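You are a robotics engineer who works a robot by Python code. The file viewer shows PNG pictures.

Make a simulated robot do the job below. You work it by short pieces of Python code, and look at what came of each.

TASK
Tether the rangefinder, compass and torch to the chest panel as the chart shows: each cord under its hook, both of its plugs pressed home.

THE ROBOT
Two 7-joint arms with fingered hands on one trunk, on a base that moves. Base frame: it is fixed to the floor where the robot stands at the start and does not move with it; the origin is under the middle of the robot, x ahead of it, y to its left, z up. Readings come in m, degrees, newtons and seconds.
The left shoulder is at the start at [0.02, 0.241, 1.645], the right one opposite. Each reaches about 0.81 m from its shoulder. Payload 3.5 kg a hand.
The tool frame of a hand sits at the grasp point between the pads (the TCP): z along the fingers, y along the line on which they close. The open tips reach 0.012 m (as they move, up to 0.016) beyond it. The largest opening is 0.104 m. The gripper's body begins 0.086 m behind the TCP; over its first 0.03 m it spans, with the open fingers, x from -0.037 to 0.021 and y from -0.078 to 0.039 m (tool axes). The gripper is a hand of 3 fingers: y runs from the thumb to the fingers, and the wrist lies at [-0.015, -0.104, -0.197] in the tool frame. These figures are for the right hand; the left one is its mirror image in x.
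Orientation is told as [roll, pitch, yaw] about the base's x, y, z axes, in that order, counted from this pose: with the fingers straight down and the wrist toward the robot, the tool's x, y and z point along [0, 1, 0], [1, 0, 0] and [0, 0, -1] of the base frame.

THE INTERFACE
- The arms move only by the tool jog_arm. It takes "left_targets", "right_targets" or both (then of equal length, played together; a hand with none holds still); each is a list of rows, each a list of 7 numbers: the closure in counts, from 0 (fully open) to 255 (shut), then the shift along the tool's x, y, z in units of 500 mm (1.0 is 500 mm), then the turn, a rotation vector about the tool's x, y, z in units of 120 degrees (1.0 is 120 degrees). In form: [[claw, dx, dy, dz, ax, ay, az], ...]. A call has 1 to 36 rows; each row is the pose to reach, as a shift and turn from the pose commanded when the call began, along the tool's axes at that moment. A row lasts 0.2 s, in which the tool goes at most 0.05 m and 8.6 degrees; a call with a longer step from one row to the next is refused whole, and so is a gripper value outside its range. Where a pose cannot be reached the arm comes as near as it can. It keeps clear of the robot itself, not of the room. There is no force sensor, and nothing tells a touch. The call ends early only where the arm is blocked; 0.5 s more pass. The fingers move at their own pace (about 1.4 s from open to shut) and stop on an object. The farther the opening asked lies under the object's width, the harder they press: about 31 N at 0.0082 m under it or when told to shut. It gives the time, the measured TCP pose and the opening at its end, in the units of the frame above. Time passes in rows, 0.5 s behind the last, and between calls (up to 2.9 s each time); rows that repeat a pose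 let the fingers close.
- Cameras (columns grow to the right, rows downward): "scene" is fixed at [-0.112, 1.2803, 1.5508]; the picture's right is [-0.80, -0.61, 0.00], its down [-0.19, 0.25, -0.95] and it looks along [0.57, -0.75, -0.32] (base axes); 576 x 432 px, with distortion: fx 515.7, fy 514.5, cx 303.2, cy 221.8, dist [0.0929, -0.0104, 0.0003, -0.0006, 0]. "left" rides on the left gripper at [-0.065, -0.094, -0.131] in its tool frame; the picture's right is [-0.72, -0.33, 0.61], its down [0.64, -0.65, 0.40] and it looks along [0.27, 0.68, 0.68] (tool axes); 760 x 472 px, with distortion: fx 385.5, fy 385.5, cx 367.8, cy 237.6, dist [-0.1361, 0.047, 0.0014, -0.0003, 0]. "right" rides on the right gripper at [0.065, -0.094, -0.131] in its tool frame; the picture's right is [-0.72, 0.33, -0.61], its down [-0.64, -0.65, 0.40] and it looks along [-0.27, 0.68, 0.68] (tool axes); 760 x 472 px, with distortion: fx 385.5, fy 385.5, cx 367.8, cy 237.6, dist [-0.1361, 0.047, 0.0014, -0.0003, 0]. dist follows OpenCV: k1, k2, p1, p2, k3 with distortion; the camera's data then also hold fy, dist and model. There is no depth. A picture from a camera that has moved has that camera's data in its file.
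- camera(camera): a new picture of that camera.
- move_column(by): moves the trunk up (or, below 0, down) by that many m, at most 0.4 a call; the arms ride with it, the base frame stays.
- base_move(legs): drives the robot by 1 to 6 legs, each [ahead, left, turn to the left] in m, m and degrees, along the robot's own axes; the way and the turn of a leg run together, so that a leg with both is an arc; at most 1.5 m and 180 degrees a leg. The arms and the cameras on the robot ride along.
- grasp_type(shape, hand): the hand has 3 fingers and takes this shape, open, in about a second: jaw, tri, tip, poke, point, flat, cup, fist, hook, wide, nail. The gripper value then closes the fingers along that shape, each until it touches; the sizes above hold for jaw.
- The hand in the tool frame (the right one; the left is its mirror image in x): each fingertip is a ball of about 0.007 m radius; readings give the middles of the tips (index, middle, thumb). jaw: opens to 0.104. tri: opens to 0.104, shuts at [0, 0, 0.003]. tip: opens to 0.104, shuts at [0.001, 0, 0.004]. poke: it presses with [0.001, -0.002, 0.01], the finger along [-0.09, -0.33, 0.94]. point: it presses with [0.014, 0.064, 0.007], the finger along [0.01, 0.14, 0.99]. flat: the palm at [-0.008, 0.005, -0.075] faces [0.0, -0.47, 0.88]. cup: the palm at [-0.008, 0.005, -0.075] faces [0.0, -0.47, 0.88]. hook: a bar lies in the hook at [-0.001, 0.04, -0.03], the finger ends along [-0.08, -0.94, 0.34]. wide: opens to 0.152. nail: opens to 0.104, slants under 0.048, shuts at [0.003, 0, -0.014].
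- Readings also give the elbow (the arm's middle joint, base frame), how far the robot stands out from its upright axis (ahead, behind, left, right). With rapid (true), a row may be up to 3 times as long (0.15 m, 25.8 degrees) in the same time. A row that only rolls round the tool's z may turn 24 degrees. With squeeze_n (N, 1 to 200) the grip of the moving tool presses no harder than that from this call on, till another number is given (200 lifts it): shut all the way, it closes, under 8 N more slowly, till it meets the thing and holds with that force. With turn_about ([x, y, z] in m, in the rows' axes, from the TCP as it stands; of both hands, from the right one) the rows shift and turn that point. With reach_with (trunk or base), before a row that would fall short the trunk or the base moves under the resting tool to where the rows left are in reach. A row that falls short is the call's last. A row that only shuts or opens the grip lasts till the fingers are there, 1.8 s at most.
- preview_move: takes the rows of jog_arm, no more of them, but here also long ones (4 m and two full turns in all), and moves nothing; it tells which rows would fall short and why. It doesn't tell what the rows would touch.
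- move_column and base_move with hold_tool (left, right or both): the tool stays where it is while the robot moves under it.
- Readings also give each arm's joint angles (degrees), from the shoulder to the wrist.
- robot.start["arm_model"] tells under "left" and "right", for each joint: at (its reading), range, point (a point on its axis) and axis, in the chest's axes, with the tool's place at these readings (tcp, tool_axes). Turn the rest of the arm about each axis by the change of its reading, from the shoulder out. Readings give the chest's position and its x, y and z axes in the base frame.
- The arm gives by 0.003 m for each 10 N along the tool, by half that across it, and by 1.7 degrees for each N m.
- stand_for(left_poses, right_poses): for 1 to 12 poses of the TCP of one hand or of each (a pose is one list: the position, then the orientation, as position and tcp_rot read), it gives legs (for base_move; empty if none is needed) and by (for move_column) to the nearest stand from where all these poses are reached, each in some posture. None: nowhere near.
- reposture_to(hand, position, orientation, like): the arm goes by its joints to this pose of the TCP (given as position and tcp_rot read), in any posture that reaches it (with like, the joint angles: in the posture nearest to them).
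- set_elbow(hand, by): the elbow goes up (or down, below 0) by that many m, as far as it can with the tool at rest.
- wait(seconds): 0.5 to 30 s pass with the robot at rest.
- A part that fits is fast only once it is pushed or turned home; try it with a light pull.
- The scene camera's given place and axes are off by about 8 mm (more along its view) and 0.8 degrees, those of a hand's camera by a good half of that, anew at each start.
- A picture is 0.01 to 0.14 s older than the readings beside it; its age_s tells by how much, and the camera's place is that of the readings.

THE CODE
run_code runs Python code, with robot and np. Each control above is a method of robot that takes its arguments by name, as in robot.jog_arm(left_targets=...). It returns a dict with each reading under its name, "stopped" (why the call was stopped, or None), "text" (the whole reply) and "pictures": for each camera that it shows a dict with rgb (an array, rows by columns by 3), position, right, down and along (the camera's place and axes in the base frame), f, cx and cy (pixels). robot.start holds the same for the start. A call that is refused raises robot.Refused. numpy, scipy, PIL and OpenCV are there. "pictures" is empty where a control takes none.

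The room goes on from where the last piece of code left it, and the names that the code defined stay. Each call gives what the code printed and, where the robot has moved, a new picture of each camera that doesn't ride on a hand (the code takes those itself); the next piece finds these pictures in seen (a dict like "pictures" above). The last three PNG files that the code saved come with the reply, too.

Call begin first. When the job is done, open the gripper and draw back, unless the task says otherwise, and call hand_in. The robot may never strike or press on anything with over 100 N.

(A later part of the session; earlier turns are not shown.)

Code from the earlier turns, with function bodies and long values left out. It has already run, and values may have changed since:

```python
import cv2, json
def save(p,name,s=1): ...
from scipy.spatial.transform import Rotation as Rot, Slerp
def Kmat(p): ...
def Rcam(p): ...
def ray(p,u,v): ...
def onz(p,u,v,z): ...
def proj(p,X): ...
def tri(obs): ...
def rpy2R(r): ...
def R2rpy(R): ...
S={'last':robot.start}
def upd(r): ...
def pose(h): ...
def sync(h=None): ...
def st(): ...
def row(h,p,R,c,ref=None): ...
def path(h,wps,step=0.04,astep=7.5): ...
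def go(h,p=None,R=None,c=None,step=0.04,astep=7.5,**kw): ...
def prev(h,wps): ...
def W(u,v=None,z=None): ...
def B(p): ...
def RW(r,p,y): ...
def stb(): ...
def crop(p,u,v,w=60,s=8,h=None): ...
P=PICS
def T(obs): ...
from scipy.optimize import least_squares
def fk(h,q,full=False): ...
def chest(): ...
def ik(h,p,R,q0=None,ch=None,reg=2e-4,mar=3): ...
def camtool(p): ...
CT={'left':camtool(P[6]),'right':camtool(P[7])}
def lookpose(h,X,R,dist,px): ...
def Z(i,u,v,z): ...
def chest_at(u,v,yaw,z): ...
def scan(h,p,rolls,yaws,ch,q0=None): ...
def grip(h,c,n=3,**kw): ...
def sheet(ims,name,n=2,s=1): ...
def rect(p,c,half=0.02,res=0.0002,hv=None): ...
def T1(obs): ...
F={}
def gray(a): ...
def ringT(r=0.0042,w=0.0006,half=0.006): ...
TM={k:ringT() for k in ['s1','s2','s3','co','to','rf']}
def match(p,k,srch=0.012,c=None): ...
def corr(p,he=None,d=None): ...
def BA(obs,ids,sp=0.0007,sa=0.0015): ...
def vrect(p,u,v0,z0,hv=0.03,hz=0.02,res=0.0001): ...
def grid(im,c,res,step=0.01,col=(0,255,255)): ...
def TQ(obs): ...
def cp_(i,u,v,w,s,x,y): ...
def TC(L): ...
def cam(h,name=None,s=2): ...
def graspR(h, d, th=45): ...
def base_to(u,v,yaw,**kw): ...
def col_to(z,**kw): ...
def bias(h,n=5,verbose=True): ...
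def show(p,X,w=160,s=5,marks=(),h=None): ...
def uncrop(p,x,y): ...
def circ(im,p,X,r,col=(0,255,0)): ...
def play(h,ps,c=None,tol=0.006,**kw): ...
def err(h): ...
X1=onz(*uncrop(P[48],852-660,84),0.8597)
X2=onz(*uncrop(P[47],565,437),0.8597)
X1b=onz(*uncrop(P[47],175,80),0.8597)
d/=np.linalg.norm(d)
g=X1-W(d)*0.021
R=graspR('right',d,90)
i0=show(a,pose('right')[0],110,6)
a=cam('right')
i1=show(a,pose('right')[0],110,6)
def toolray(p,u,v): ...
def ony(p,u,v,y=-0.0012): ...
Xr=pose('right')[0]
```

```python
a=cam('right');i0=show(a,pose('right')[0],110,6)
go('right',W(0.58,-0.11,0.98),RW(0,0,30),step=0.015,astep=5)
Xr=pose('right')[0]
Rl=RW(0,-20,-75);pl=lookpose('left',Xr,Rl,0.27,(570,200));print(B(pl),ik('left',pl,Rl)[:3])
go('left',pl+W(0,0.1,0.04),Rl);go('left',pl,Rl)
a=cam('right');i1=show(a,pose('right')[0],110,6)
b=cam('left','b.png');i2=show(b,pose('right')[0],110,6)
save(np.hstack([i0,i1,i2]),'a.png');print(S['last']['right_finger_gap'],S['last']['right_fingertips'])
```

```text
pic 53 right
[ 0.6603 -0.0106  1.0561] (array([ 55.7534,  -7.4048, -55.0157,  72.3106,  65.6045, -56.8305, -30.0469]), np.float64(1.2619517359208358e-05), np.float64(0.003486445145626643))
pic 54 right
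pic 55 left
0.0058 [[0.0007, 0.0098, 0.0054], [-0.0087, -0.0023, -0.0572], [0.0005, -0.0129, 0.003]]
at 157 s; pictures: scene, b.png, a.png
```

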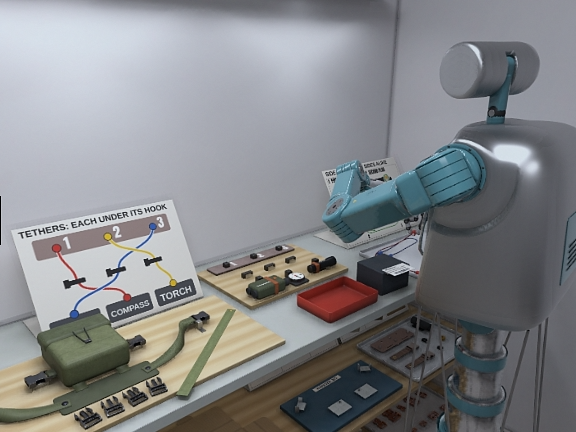

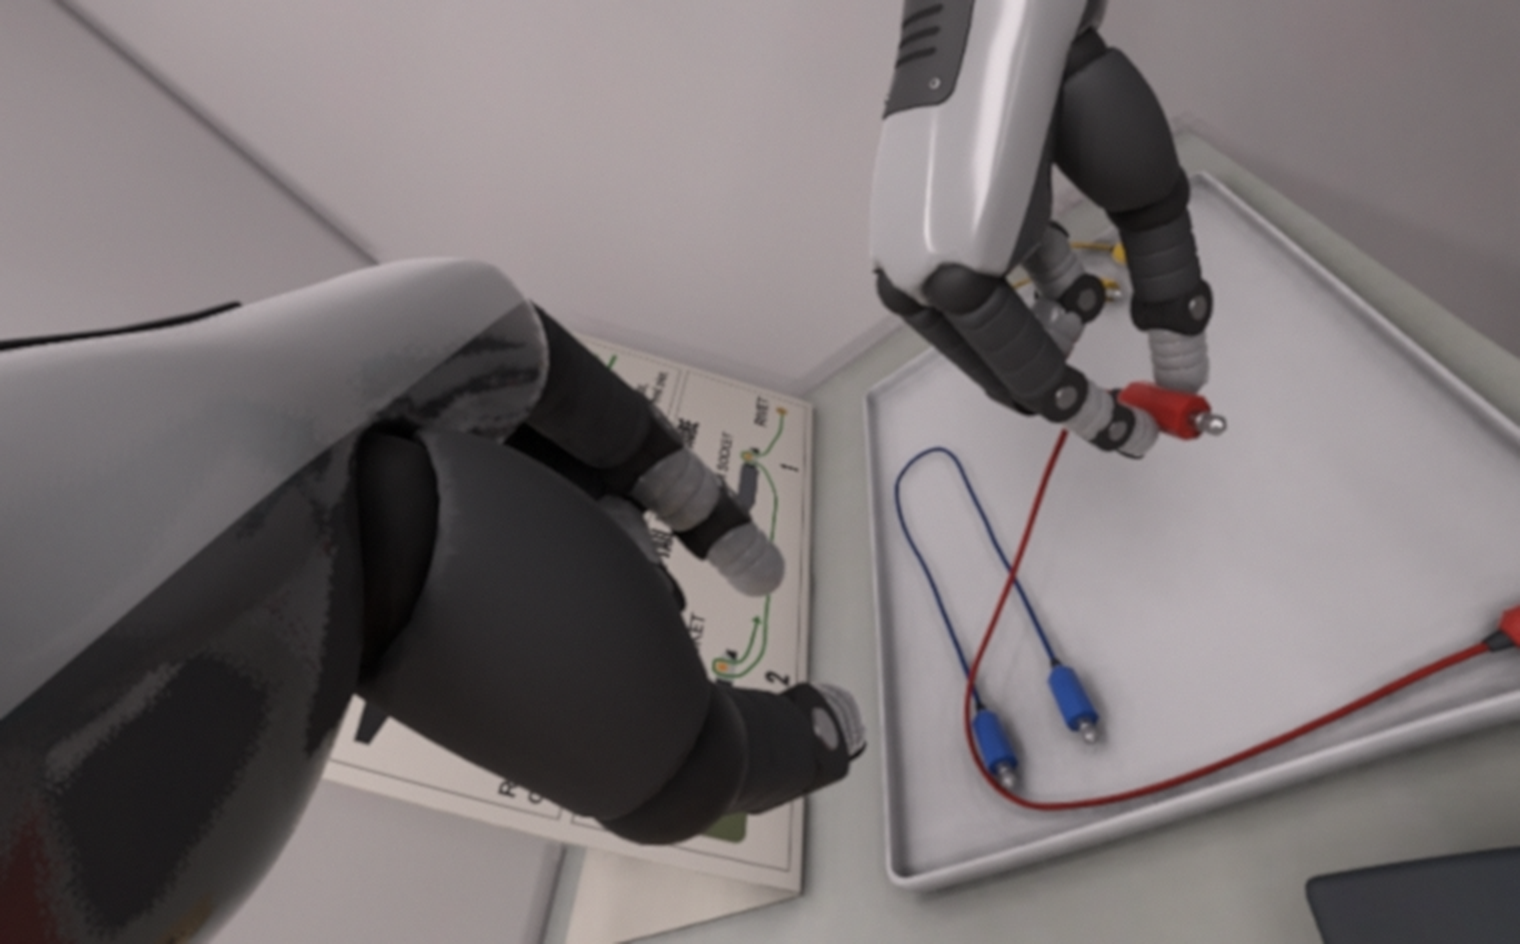

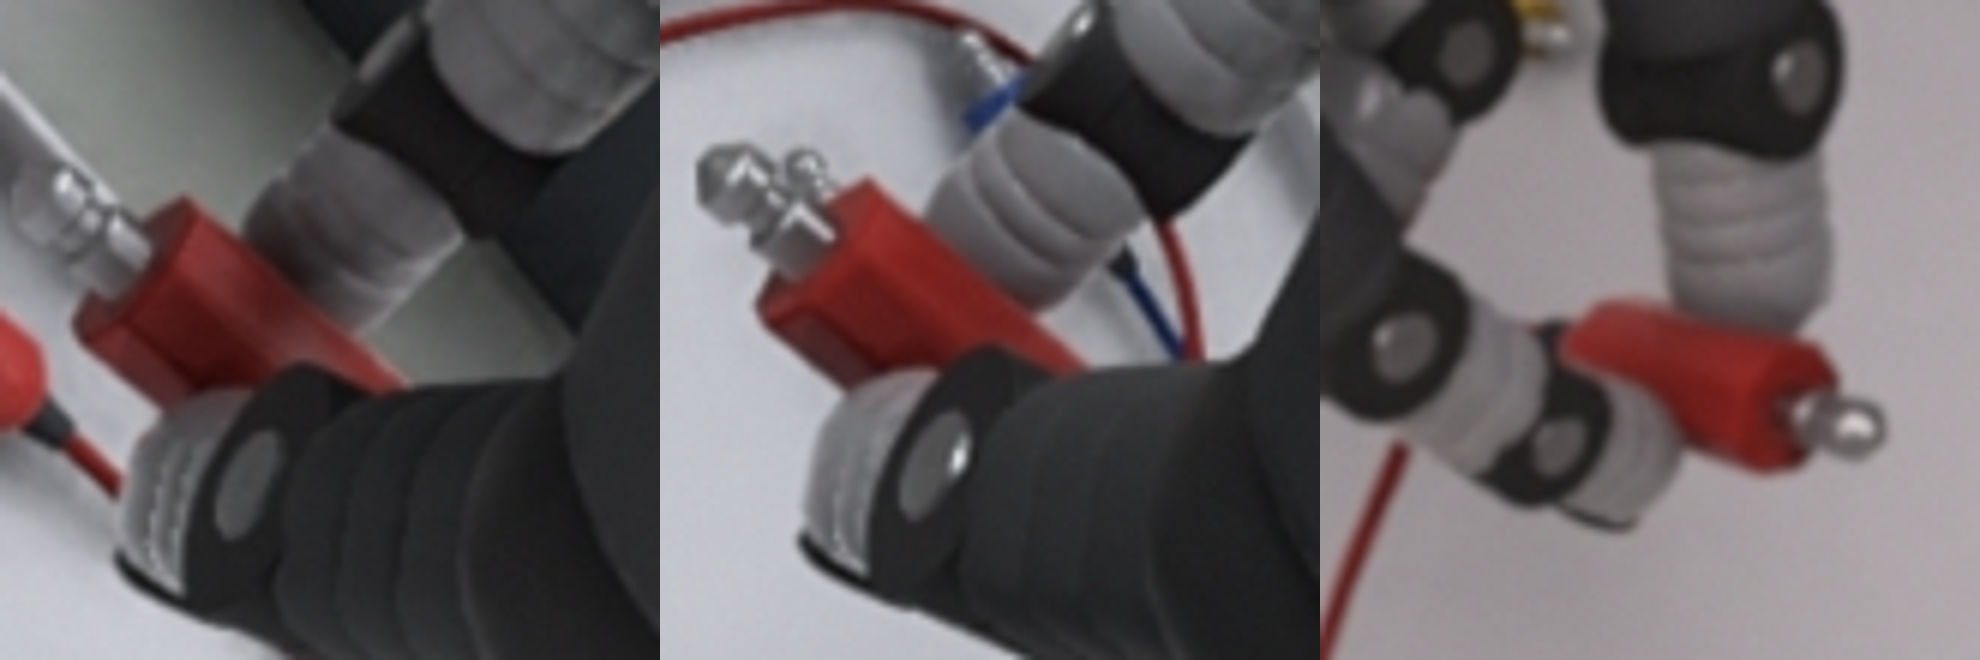

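```python
def intool(p,X): tp,tR=p['tcp'];return tR.T@(X-tp)
Xb,e=tri([uncrop(a,733-660,181),uncrop(b,1855-1320,428)]);print(intool(a,Xb),e)
Xf,e=tri([uncrop(a,808-660,250),uncrop(b,1798-1320,408)]);print(intool(a,Xf),e)
def plugpts(ball,ax,ph=0):
    ax=ax/np.linalg.norm(ax);e1=np.cross(ax,[0.1,0.2,1]);e1/=np.linalg.norm(e1);e2=np.cross(ax,e1);L=[]
    for s,r in [(0.007,0.0065),(0.031,0.0065),(0.036,0.003),(0.042,0.002),(0.0,0.003),(0.007,0.003)]:
        t=np.linspace(0,2*np.pi,25);L.append(ball-ax*s+r*(np.outer(np.cos(t),e1)+np.outer(np.sin(t),e2)))
    L.append(np.array([ball+ax*0.003,ball-ax*0.042]));return L
def draw(im,p,L,col=(0,255,0)):
    u0,v0,s=p['crop']
    for l_ in L:
        q=(proj(p,l_)-[u0-.5,v0-.5])*s;cv2.polylines(im,[(q*16).astype(np.int32)],False,col,1,cv2.LINE_AA,4)
    return im
tp,tR=a['tcp'];tips=np.array(S['last']['right_fingertips'])
ims=[]
for p in [a,b]:
    im=show(p,tp,110,8)
    draw(im,p,plugpts(Xb,Xb-(tp+tR@np.array([0.0006,-0.001,0.005]))))
    circ(im,p,tp+tR@tips[0],0.0065,(255,255,0));circ(im,p,tp+tR@tips[2],0.008,(255,255,0));ims.append(im)
save(np.hstack(ims),'a.png')
```

```text
[0.0217 0.0003 0.0065] [0.0005 0.0005]
[ 0.0141 -0.0002  0.0069] [0.0006 0.0006]
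at 157 s; pictures: a.png
```

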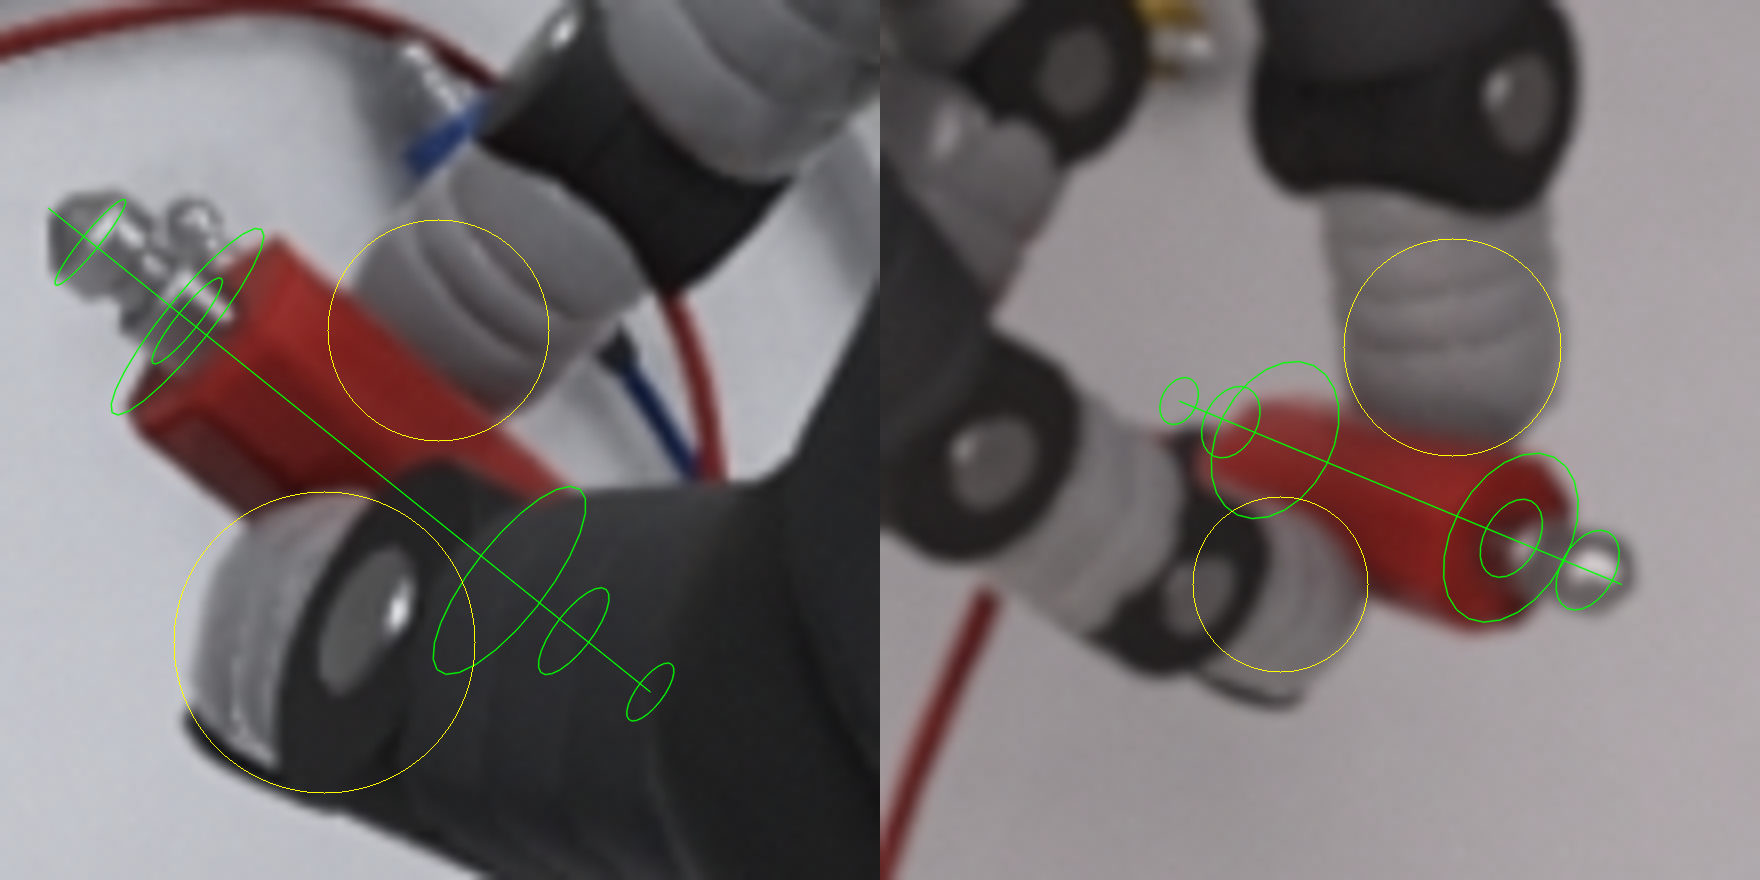

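```python
go('left',W(0.60,0.25,1.06),RW(0,-20,-60))
go('right',W(0.60,-0.08,1.08),RW(0,0,30),step=0.012)
r=col_to(1.50);stb()
b=cam('left','b.png',1.5)
```

```text
left B [0.6002 0.2494 1.2464] [  0.2 -19.9 -60.1] gap 0.026 tip q [42.4, 39.6, -47.9, 110.9, 76.3, -52.9, -20.7] elb [0.316 0.565 1.331]
right B [ 0.5996 -0.0807  1.27  ] [ 0.  -0.1 30. ] gap 0.0058 tip q [31.1, 73.9, -32.6, 136.9, 58.4, -68.9, 36.7] elb [ 0.371 -0.384  1.426]
t 164.5 base [0.1888 0.1201] 10.2 chest [0.1903 0.1197 1.4999] [0.9998, -0.0183, -0.0064] [-0.594, 0.16] [0.458, 0.24, 0.492, 0.598]
pic 56 left
at 165 s; pictures: scene, b.png
```

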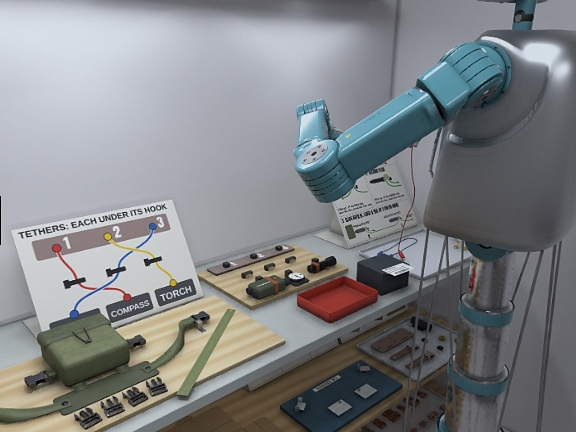

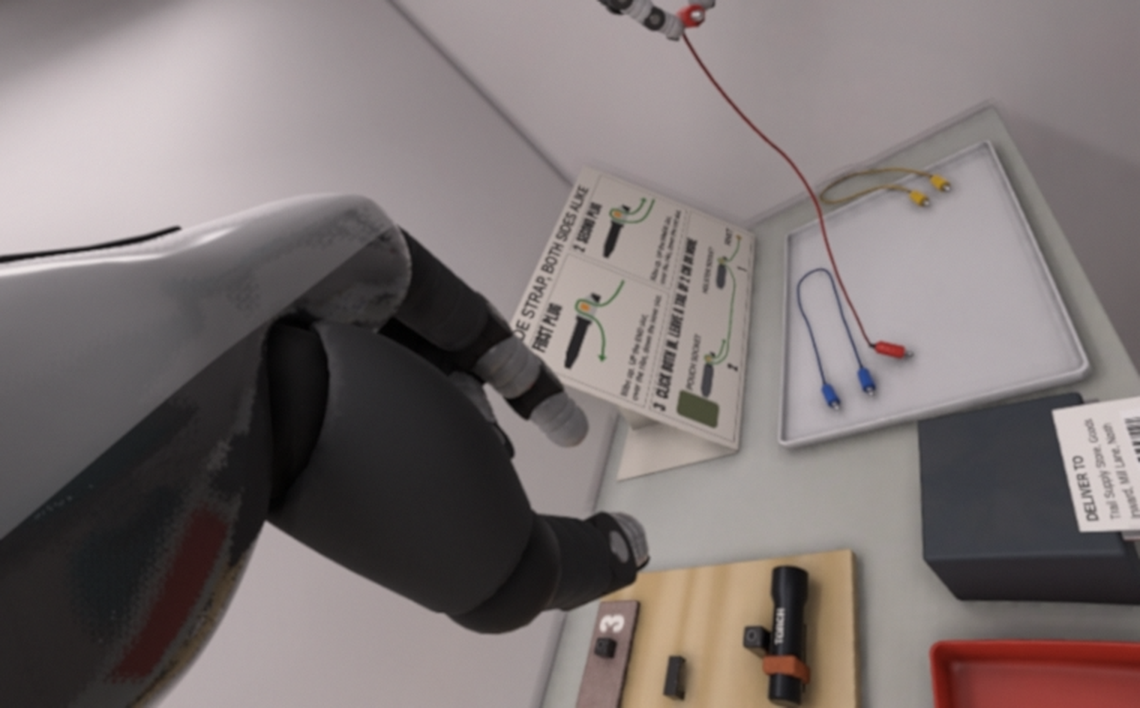

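```python
go('right',W(0.61,-0.08,1.31),RW(0,0,30),step=0.008)
r=col_to(1.60)
go('left',W(0.62,0.16,1.10),RW(0,-20,-70));stb()
ims=[]
for k in range(3):
    b=cam('left');ims.append(b['rgb']);upd(robot.wait(seconds=0.7))
ims.append(cv2.resize(cam('scene')['rgb'][100:336,196:576],(760,472)))
sheet(ims,'a.png')
```

```text
left B [0.6194 0.1598 1.1006] [ -0.4 -20.  -69.9] gap 0.026 tip q [32.1, 8.9, -50.9, 55.1, 90.7, -44.3, -79.6] elb [0.337 0.414 1.354]
right B [ 0.609  -0.0803  1.4102] [-0.1 -0.2 30. ] gap 0.0058 tip q [36.3, 69.5, -27.2, 134.7, 64.8, -78.0, 33.4] elb [ 0.385 -0.372  1.519]
t 171.7 base [0.1888 0.1201] 10.2 chest [0.1881 0.1203 1.5997] [0.9998, -0.0182, -0.0011] [-0.694, 0.06] [0.466, 0.24, 0.342, 0.593]
pic 57 left
pic 58 left
pic 59 left
pic 60 scene
at 175 s; pictures: scene, a.png
```

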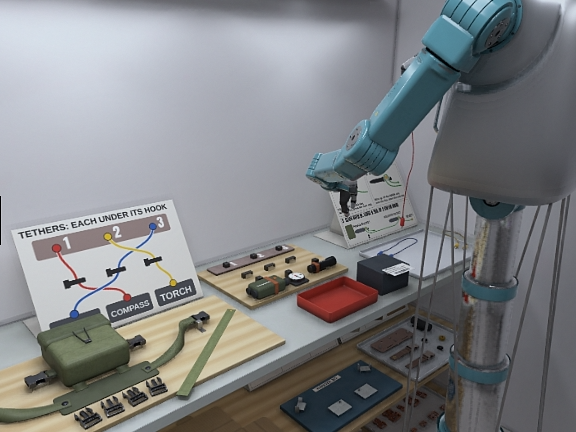

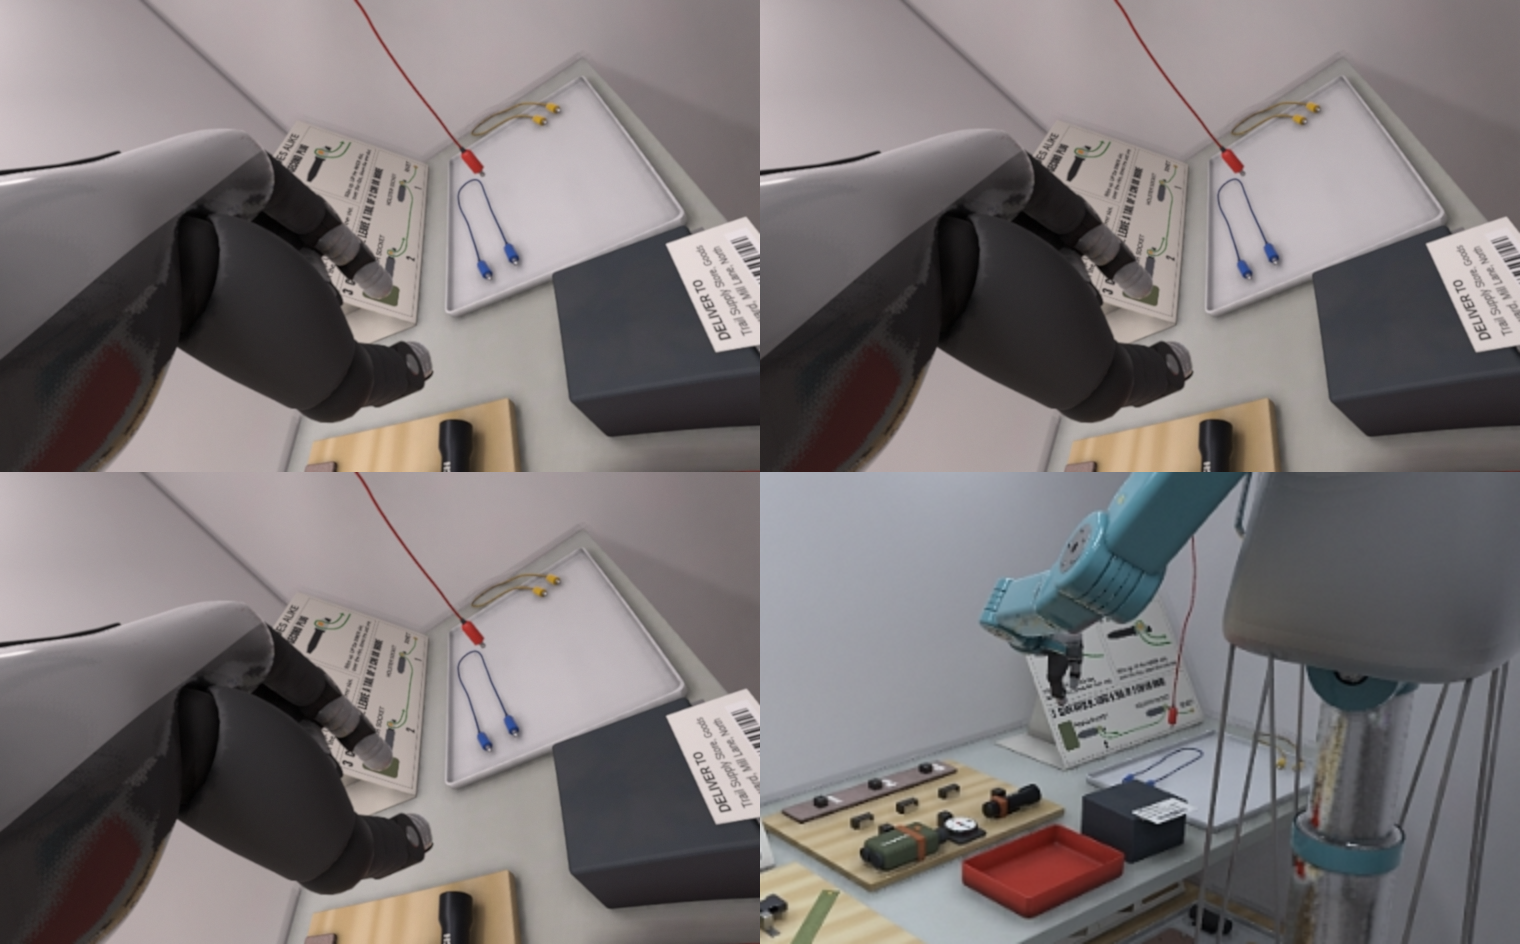

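```python
Rl=RW(45,0,-60)
go('left',W(0.58,0.30,1.10),Rl)
go('right',W(0.66,0.12,1.45),RW(0,0,30),step=0.012);upd(robot.wait(seconds=2));stb()
b1=cam('left')
go('left',W(0.60,0.16,1.06),Rl);upd(robot.wait(seconds=0.5))
b2=cam('left');sheet([b1['rgb'],b2['rgb']],'a.png');stb()
```

```text
left B [0.5803 0.2996 1.1013] [ 44.8  -0.3 -59.8] gap 0.026 tip q [-0.4, 20.2, -38.4, 96.6, -4.0, -30.0, -34.8] elb [0.171 0.451 1.307]
right B [0.6603 0.1186 1.451 ] [-0.1 -0.2 30. ] gap 0.006 tip q [64.4, 25.3, -48.8, 112.7, 46.9, -99.7, 42.8] elb [ 0.531 -0.176  1.494]
t 183.2 base [0.1888 0.1201] 10.2 chest [0.1878 0.1208 1.5997] [0.9998, -0.0183, -0.001] [-0.694, 0.06] [0.511, 0.24, 0.401, 0.421]
pic 61 left
pic 62 left
left B [0.5995 0.1611 1.0607] [ 44.8  -0.3 -59.8] gap 0.026 tip q [20.3, 7.1, -72.5, 71.8, -33.1, -37.5, 14.1] elb [0.281 0.389 1.319]
right B [0.6603 0.1185 1.4505] [-0.1 -0.2 30. ] gap 0.007 tip q [64.3, 25.4, -48.9, 112.8, 46.8, -99.5, 42.8] elb [ 0.526 -0.176  1.494]
t 186.4 base [0.1888 0.1201] 10.2 chest [0.188  0.1211 1.6005] [0.9998, -0.0183, -0.0009] [-0.694, 0.06] [0.511, 0.24, 0.322, 0.421]
at 186 s; pictures: scene, a.png
```

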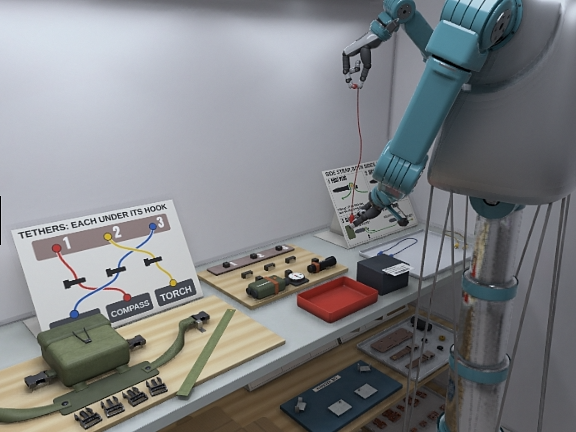

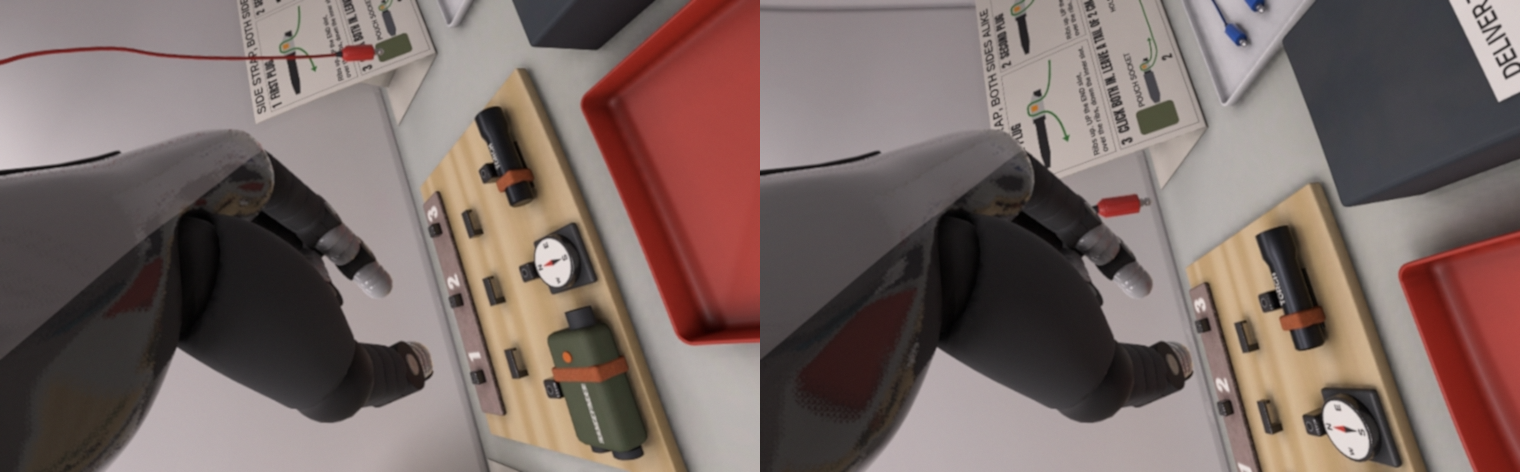

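```python
def fix(p,keys=None,verbose=True,srch=0.005):
    ob=[]
    for k in (keys or F):
        uv0=proj(p,W(F[k]))[0]
        if not(8<uv0[0]<752 and 8<uv0[1]<464) or (W(F[k])-p['position'])@p['along']<0.05: continue
        uv,sc_=match(p,k,srch)
        if uv is not None and sc_>(0.5 if TM[k].shape==(61,61) else 0.85): ob.append((k,uv))
    if len(ob)<2:
        if verbose: print('nofix',[k for k,_ in ob])
        return p
    X=np.array([W(F[k]) for k,_ in ob]);U=np.array([u for _,u in ob])
    f=lambda x:np.r_[((proj(corr(p,d=x),X)-U)/0.25).ravel(),x/np.array([0.0008]*3+[0.0015]*3)]
    s=least_squares(f,np.zeros(6),loss='soft_l1',f_scale=1.5,x_scale=0.001);x=s.x
    q=corr(p,d=x);q['tcp']=(p['tcp'][0]+x[:3],Rot.from_rotvec(x[3:]).as_matrix()@p['tcp'][1]);q['fixed']=True
    if verbose: print('fix',[k for k,_ in ob],(B(x[:3])*1000).round(1),np.degrees(x[3:]).round(2),'res',np.abs(f(x)[:2*len(ob)]).max().round(1)*0.25)
    return q
b1=fix(b1);b2=fix(b2)
i1=np.array(crop(b1,360,52,80,8)[0]);b1['crop']=(320,12,8)
i2=np.array(crop(b2,362,206,80,8)[0]);b2['crop']=(322,166,8)
save(np.hstack([i1,i2]),'a.png')
```

```text
fix ['co', 'n1', 'n2', 'n3', 'cc', 'btn'] [ 0.1  0.8 -0.6] [0.02 0.06 0.02] res 0.35
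fix ['co', 'to', 'n2', 'n3', 'cc'] [ 0.7 -0.5  0.2] [-0.04  0.04  0.  ] res 0.375
at 186 s; pictures: a.png
```

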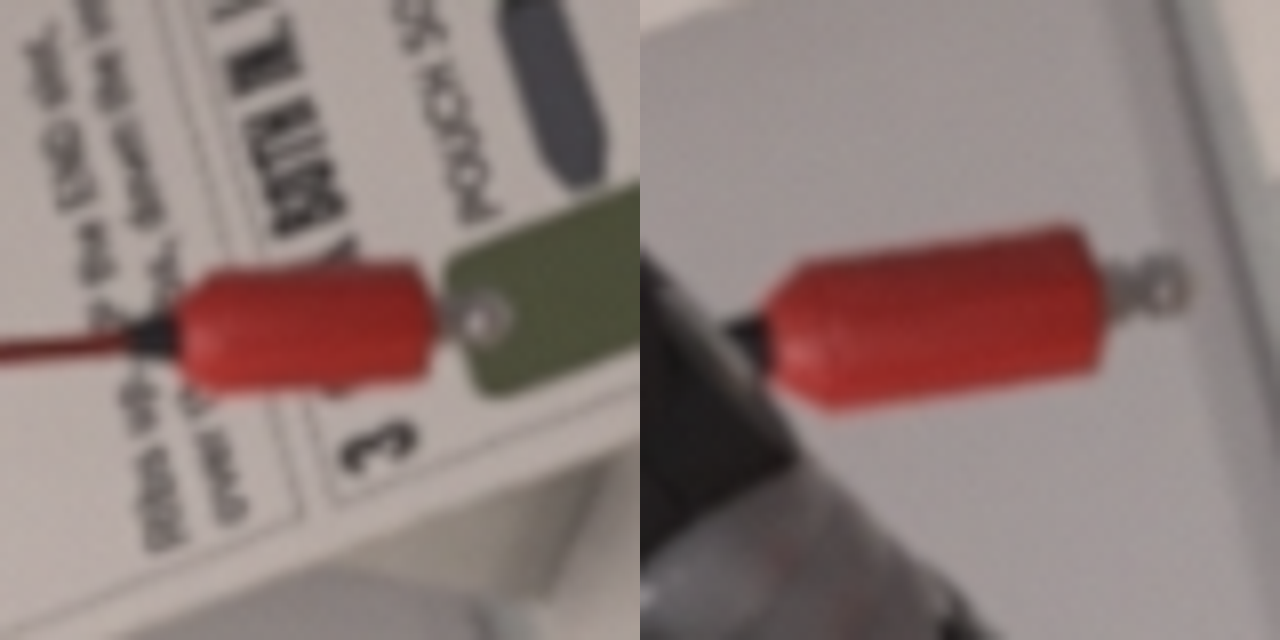

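```python
Xb,e=tri([uncrop(b1,484,318),uncrop(b2,1163-640,284)]);Xe,e2=tri([uncrop(b1,178,335),uncrop(b2,766-640,338)])
ax=Xb-Xe;print(B(Xb),e,B(Xe),e2,np.linalg.norm(ax));ax/=np.linalg.norm(ax);print(B(ax))
def alignR(R,at,aw):
    v=R@at;c=np.cross(v,aw);s=np.linalg.norm(c)
    return Rot.from_rotvec(c/max(s,1e-12)*np.arctan2(s,v@aw)).as_matrix()@R
def pinax(h,th=45): return np.array([(1 if h=='right' else -1)*np.sin(np.radians(th)),0,np.cos(np.radians(th))])
Rl=alignR(RW(45,0,-60),pinax('left'),ax)
PC=np.array([0,-0.001,0.003])
g=Xb-ax*0.022
fw=Rl[:,2]-ax*(Rl[:,2]@ax);fw/=np.linalg.norm(fw);print(B(fw),B(g))
go('left',g-Rl@PC-fw*0.025,Rl,step=0.015);upd(robot.wait(seconds=1))
b3=fix(cam('left'));save(show(b3,g,130,6,marks=[g,Xb,Xe]),'a.png');print(err('left'))
```

```text
[0.659  0.0878 1.0251] [0.0009 0.0009] [0.6626 0.0862 1.0565] [0.0011 0.0011] 0.031667092762753216
[-0.1146  0.0476 -0.9923]
[ 0.8617  0.5018 -0.0755] [0.6615 0.0867 1.0469]
NOTE ["left hand out of reach, approached as far as the arm can: row 7 (row 7: the arm would meet the robot's body; short by 0.007 m and 1.0 degrees)"]
DEV left [-3.7  5.6  1.9] 0.4
pic 63 left
fix ['to', 'n2'] [-0.2  0.9 -0.1] [0.02 0.03 0.04] res 0.1
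[-3.6  5.3  2.3]
at 190 s; pictures: scene, a.png
```

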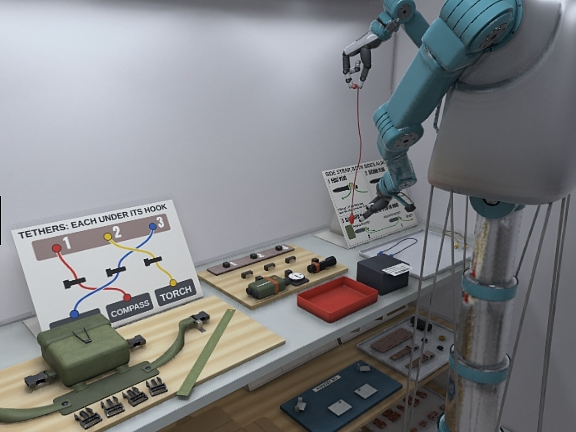

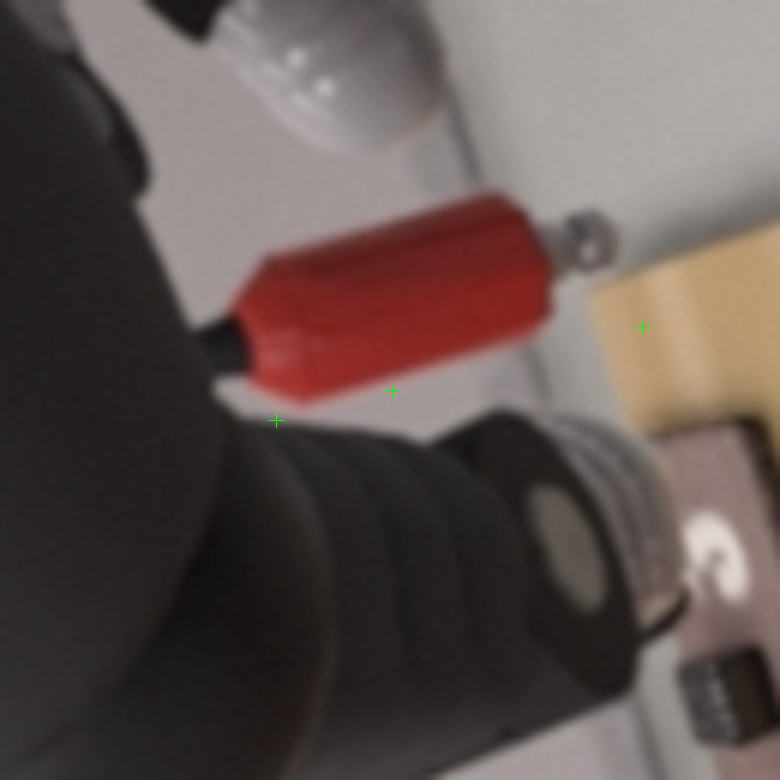

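```python
sync('left')
go('left',W(0.58,0.12,1.05),Rl,step=0.015);go('left',W(0.56,0.26,1.06),RW(45,0,-60))
a=cam('right');i0=show(a,pose('right')[0],110,6);print(S['last']['right_finger_gap'],S['last']['right_fingertips'])
go('right',W(0.66,0.26,1.45),RW(0,0,30),step=0.01);upd(robot.wait(seconds=3))
a=cam('right');i1=show(a,pose('right')[0],110,6);print(S['last']['right_finger_gap'],S['last']['right_fingertips'])
save(np.hstack([i0,i1]),'a.png')
b1=fix(cam('left'));upd(robot.wait(seconds=2));b2=fix(cam('left'));sheet([b1['rgb'],b2['rgb']],'b.png');stb()
```

```text
pic 64 right
0.007 [[0.0014, 0.0094, 0.0034], [-0.0087, -0.0023, -0.0572], [0.0006, -0.0138, 0.0024]]
pic 65 right
0.0063 [[0.0014, 0.0094, 0.0034], [-0.0087, -0.0023, -0.0572], [0.0006, -0.0138, 0.0024]]
pic 66 left
fix ['n1', 'n2', 'n3', 'cc', 'btn'] [-0.2 -0.5 -0.5] [-0.06 -0.02  0.  ] res 0.125
pic 67 left
fix ['n1', 'n2', 'n3', 'cc', 'btn'] [-0.2 -0.5 -0.5] [-0.06 -0.02  0.  ] res 0.125
left B [0.5597 0.2609 1.0595] [ 44.5  -0.5 -60.1] gap 0.026 tip q [29.9, 27.9, -91.8, 87.8, -34.5, -41.9, 34.9] elb [0.282 0.494 1.354]
right B [0.6598 0.2596 1.4522] [ 0.2  0.1 30. ] gap 0.0063 tip q [75.5, 4.7, -62.5, 90.1, 43.4, -93.0, 50.4] elb [ 0.54  -0.06   1.535]
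t 201.6 base [0.1888 0.1201] 10.2 chest [0.1893 0.1192 1.5989] [0.9998, -0.0183, -0.001] [-0.694, 0.06] [0.535, 0.24, 0.42, 0.308]
at 202 s; pictures: scene, a.png, b.png
```

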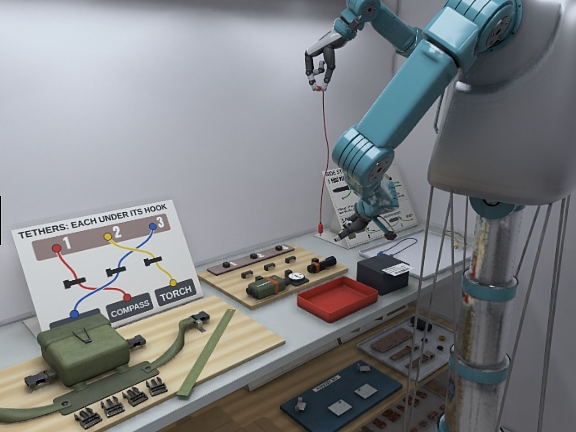

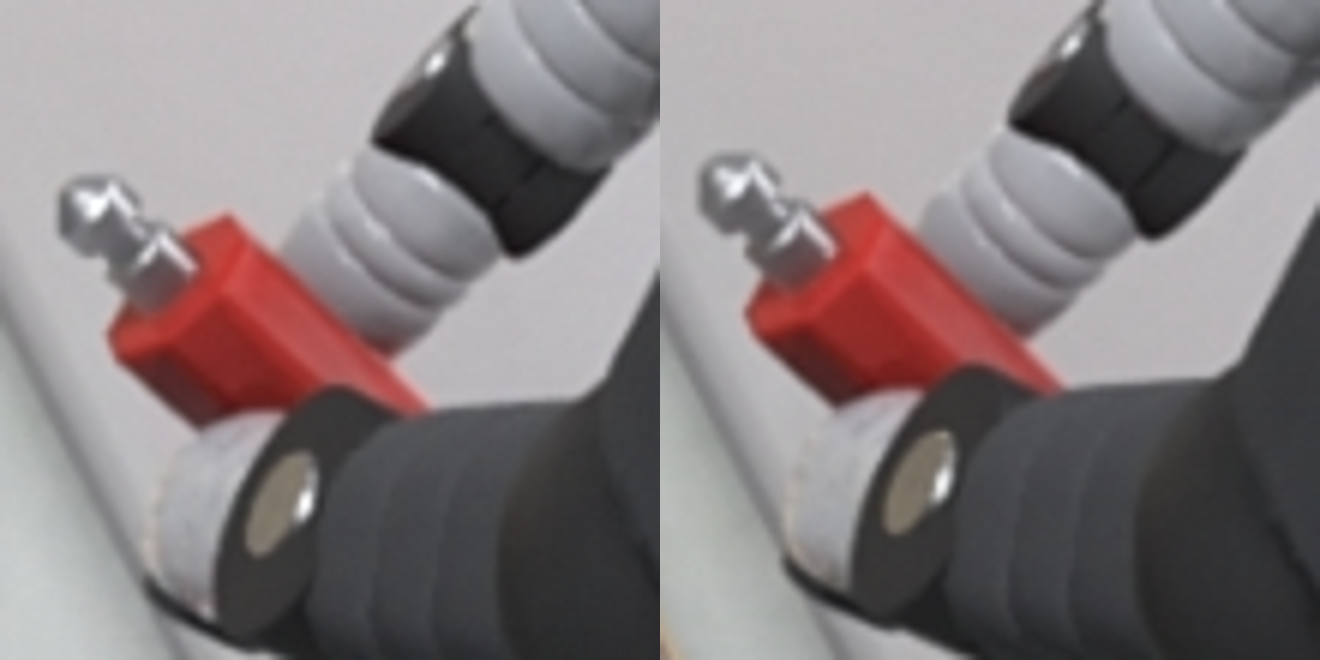

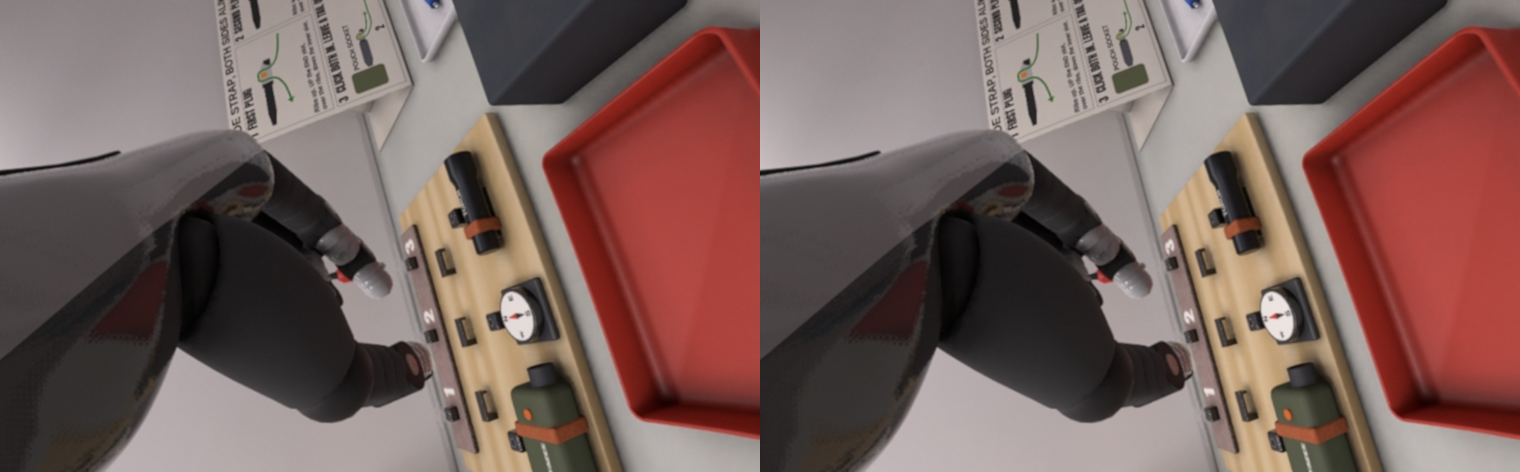

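```python
X0=W(0.665,0.225,1.04)
bs=[]
for rp in [(30,0,-95),(35,0,-45)]:
    Rv=RW(*rp);pv=lookpose('left',X0,Rv,0.21,(500,230));print(B(pv),ik('left',pv,Rv)[1:3])
    if rp[2]==-95: go('left',W(0.56,0.28,1.12),Rv)
    else: go('left',W(0.58,0.29,1.11),Rv)
    go('left',pv,Rv);upd(robot.wait(seconds=0.5));bs.append(fix(cam('left')))
save(np.hstack([show(p,X0,130,6) for p in bs]),'a.png')
```

```text
[0.6991 0.245  1.1084] (np.float64(1.4156715463301966e-05), np.float64(0.0062490375404069065))
pic 68 left
fix ['co', 'to', 'n3', 'cc'] [ 0.1 -0.2  0.5] [-0.03 -0.   -0.01] res 0.15
[0.6673 0.2597 1.1109] (np.float64(1.0295862162072828e-05), np.float64(0.0036665775319905205))
pic 69 left
fix ['co', 'to', 'rf', 'n1', 'n2', 'n3', 'cc', 'btn'] [ 0.1 -0.4  0.1] [-0.04 -0.04  0.03] res 0.15
at 209 s; pictures: scene, a.png
```

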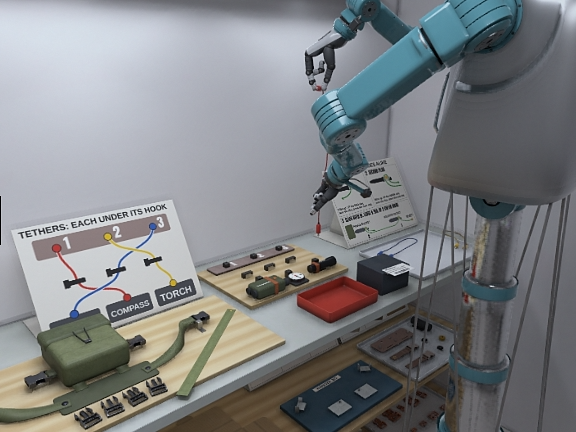

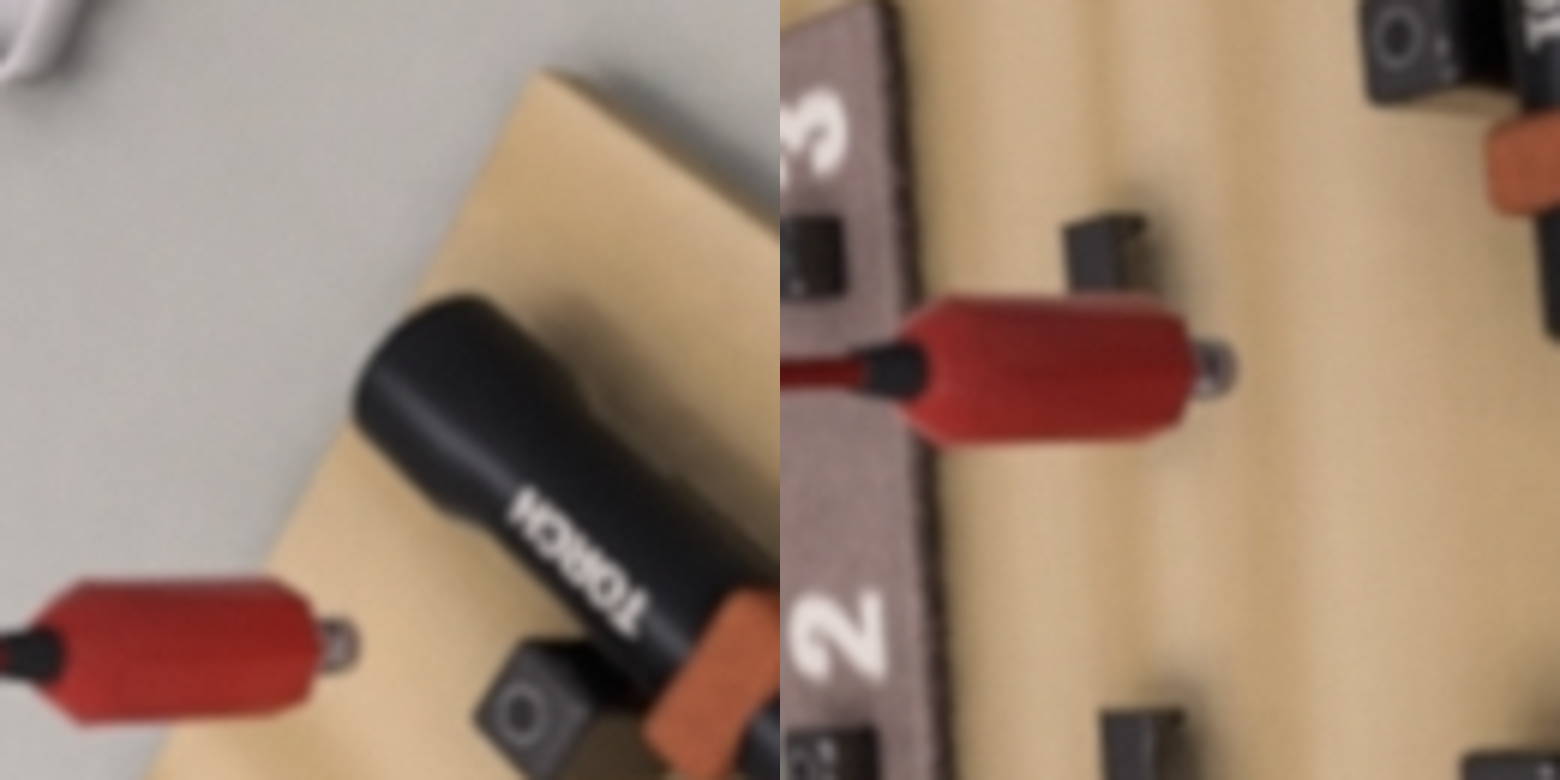

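```python
Xb,e=tri([uncrop(bs[0],332,643),uncrop(bs[1],1210-780,368)]);Xe,e2=tri([uncrop(bs[0],45,655),uncrop(bs[1],910-780,371)])
ax=Xb-Xe;print(B(Xb),e,B(Xe),e2,np.linalg.norm(ax));ax/=np.linalg.norm(ax);print(B(ax))
Rl=alignR(RW(45,0,-60),pinax('left'),ax)
g=Xb-ax*0.022
fw=Rl[:,2]-ax*(Rl[:,2]@ax);fw/=np.linalg.norm(fw);print(B(fw),B(g))
go('left',W(0.60,0.26,1.09),RW(40,0,-50),step=0.02)
go('left',g-Rl@PC-fw*0.06,Rl,step=0.02)
go('left',g-Rl@PC-fw*0.02,Rl,step=0.015);upd(robot.wait(seconds=1))
b3=fix(cam('left'));save(draw(show(b3,g,130,6,marks=[g]),b3,plugpts(Xb,ax)),'a.png');print(err('left'))
```

```text
[0.6953 0.2183 1.0134] [0.0062 0.0062] [0.6966 0.2186 1.0489] [0.0058 0.0058] 0.03558201615473817
[-0.036  -0.0093 -0.9993]
[ 0.8654  0.4998 -0.0359] [0.6961 0.2185 1.0353]
pic 70 left
fix ['co', 'to', 'n1', 'n2', 'n3', 'cc'] [ 0.1 -0.3  0.6] [-0.03  0.02 -0.  ] res 0.2
[-0.1  1.4 -0.8]
at 214 s; pictures: scene, a.png
```

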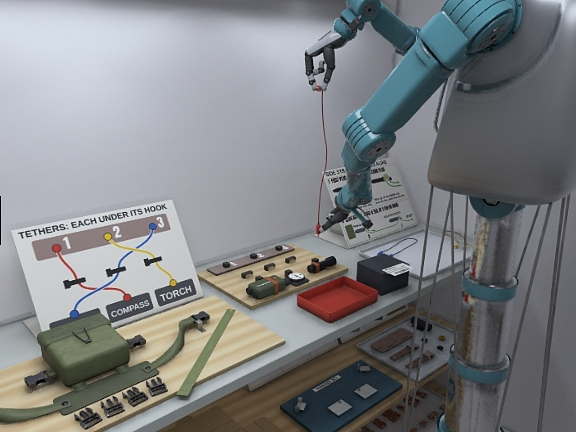

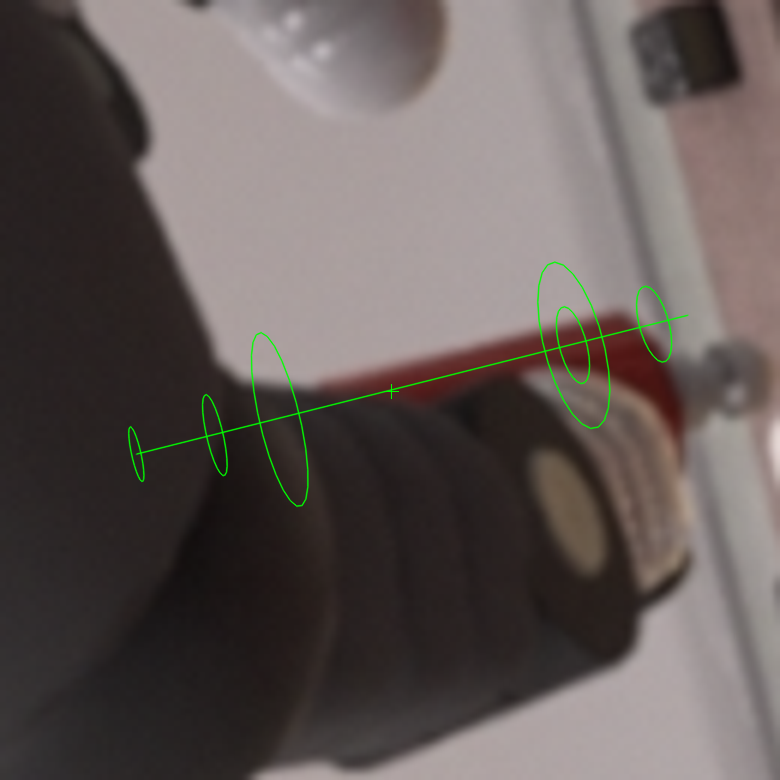

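```python
go('left',g-Rl@PC-fw*0.03+W(-0.005,0.012,0),Rl,step=0.01)
A=[];Bq=[]
for k in range(4):
    upd(robot.wait(seconds=0.5 if k else 2));b=cam('left');a=cam('right');A.append(show(a,g,60,8));Bq.append(show(b,g,120,4))
a=fix(a);b=fix(b)
save(np.vstack([np.hstack(A),np.hstack(Bq)]),'a.png')
```

```text
pic 71 left
pic 72 right
pic 73 left
pic 74 right
pic 75 left
pic 76 right
pic 77 left
pic 78 right
fix ['s2', 's3', 'n1', 'n2', 'n3', 'cc', 'btn'] [ 0.6  0.1 -0.1] [ 0.   -0.05 -0.01] res 0.25
fix ['co', 'to', 'n1', 'n2', 'n3', 'cc'] [ 0.6 -0.9  0. ] [-0.08  0.12  0.05] res 0.35
at 219 s; pictures: scene, a.png
```

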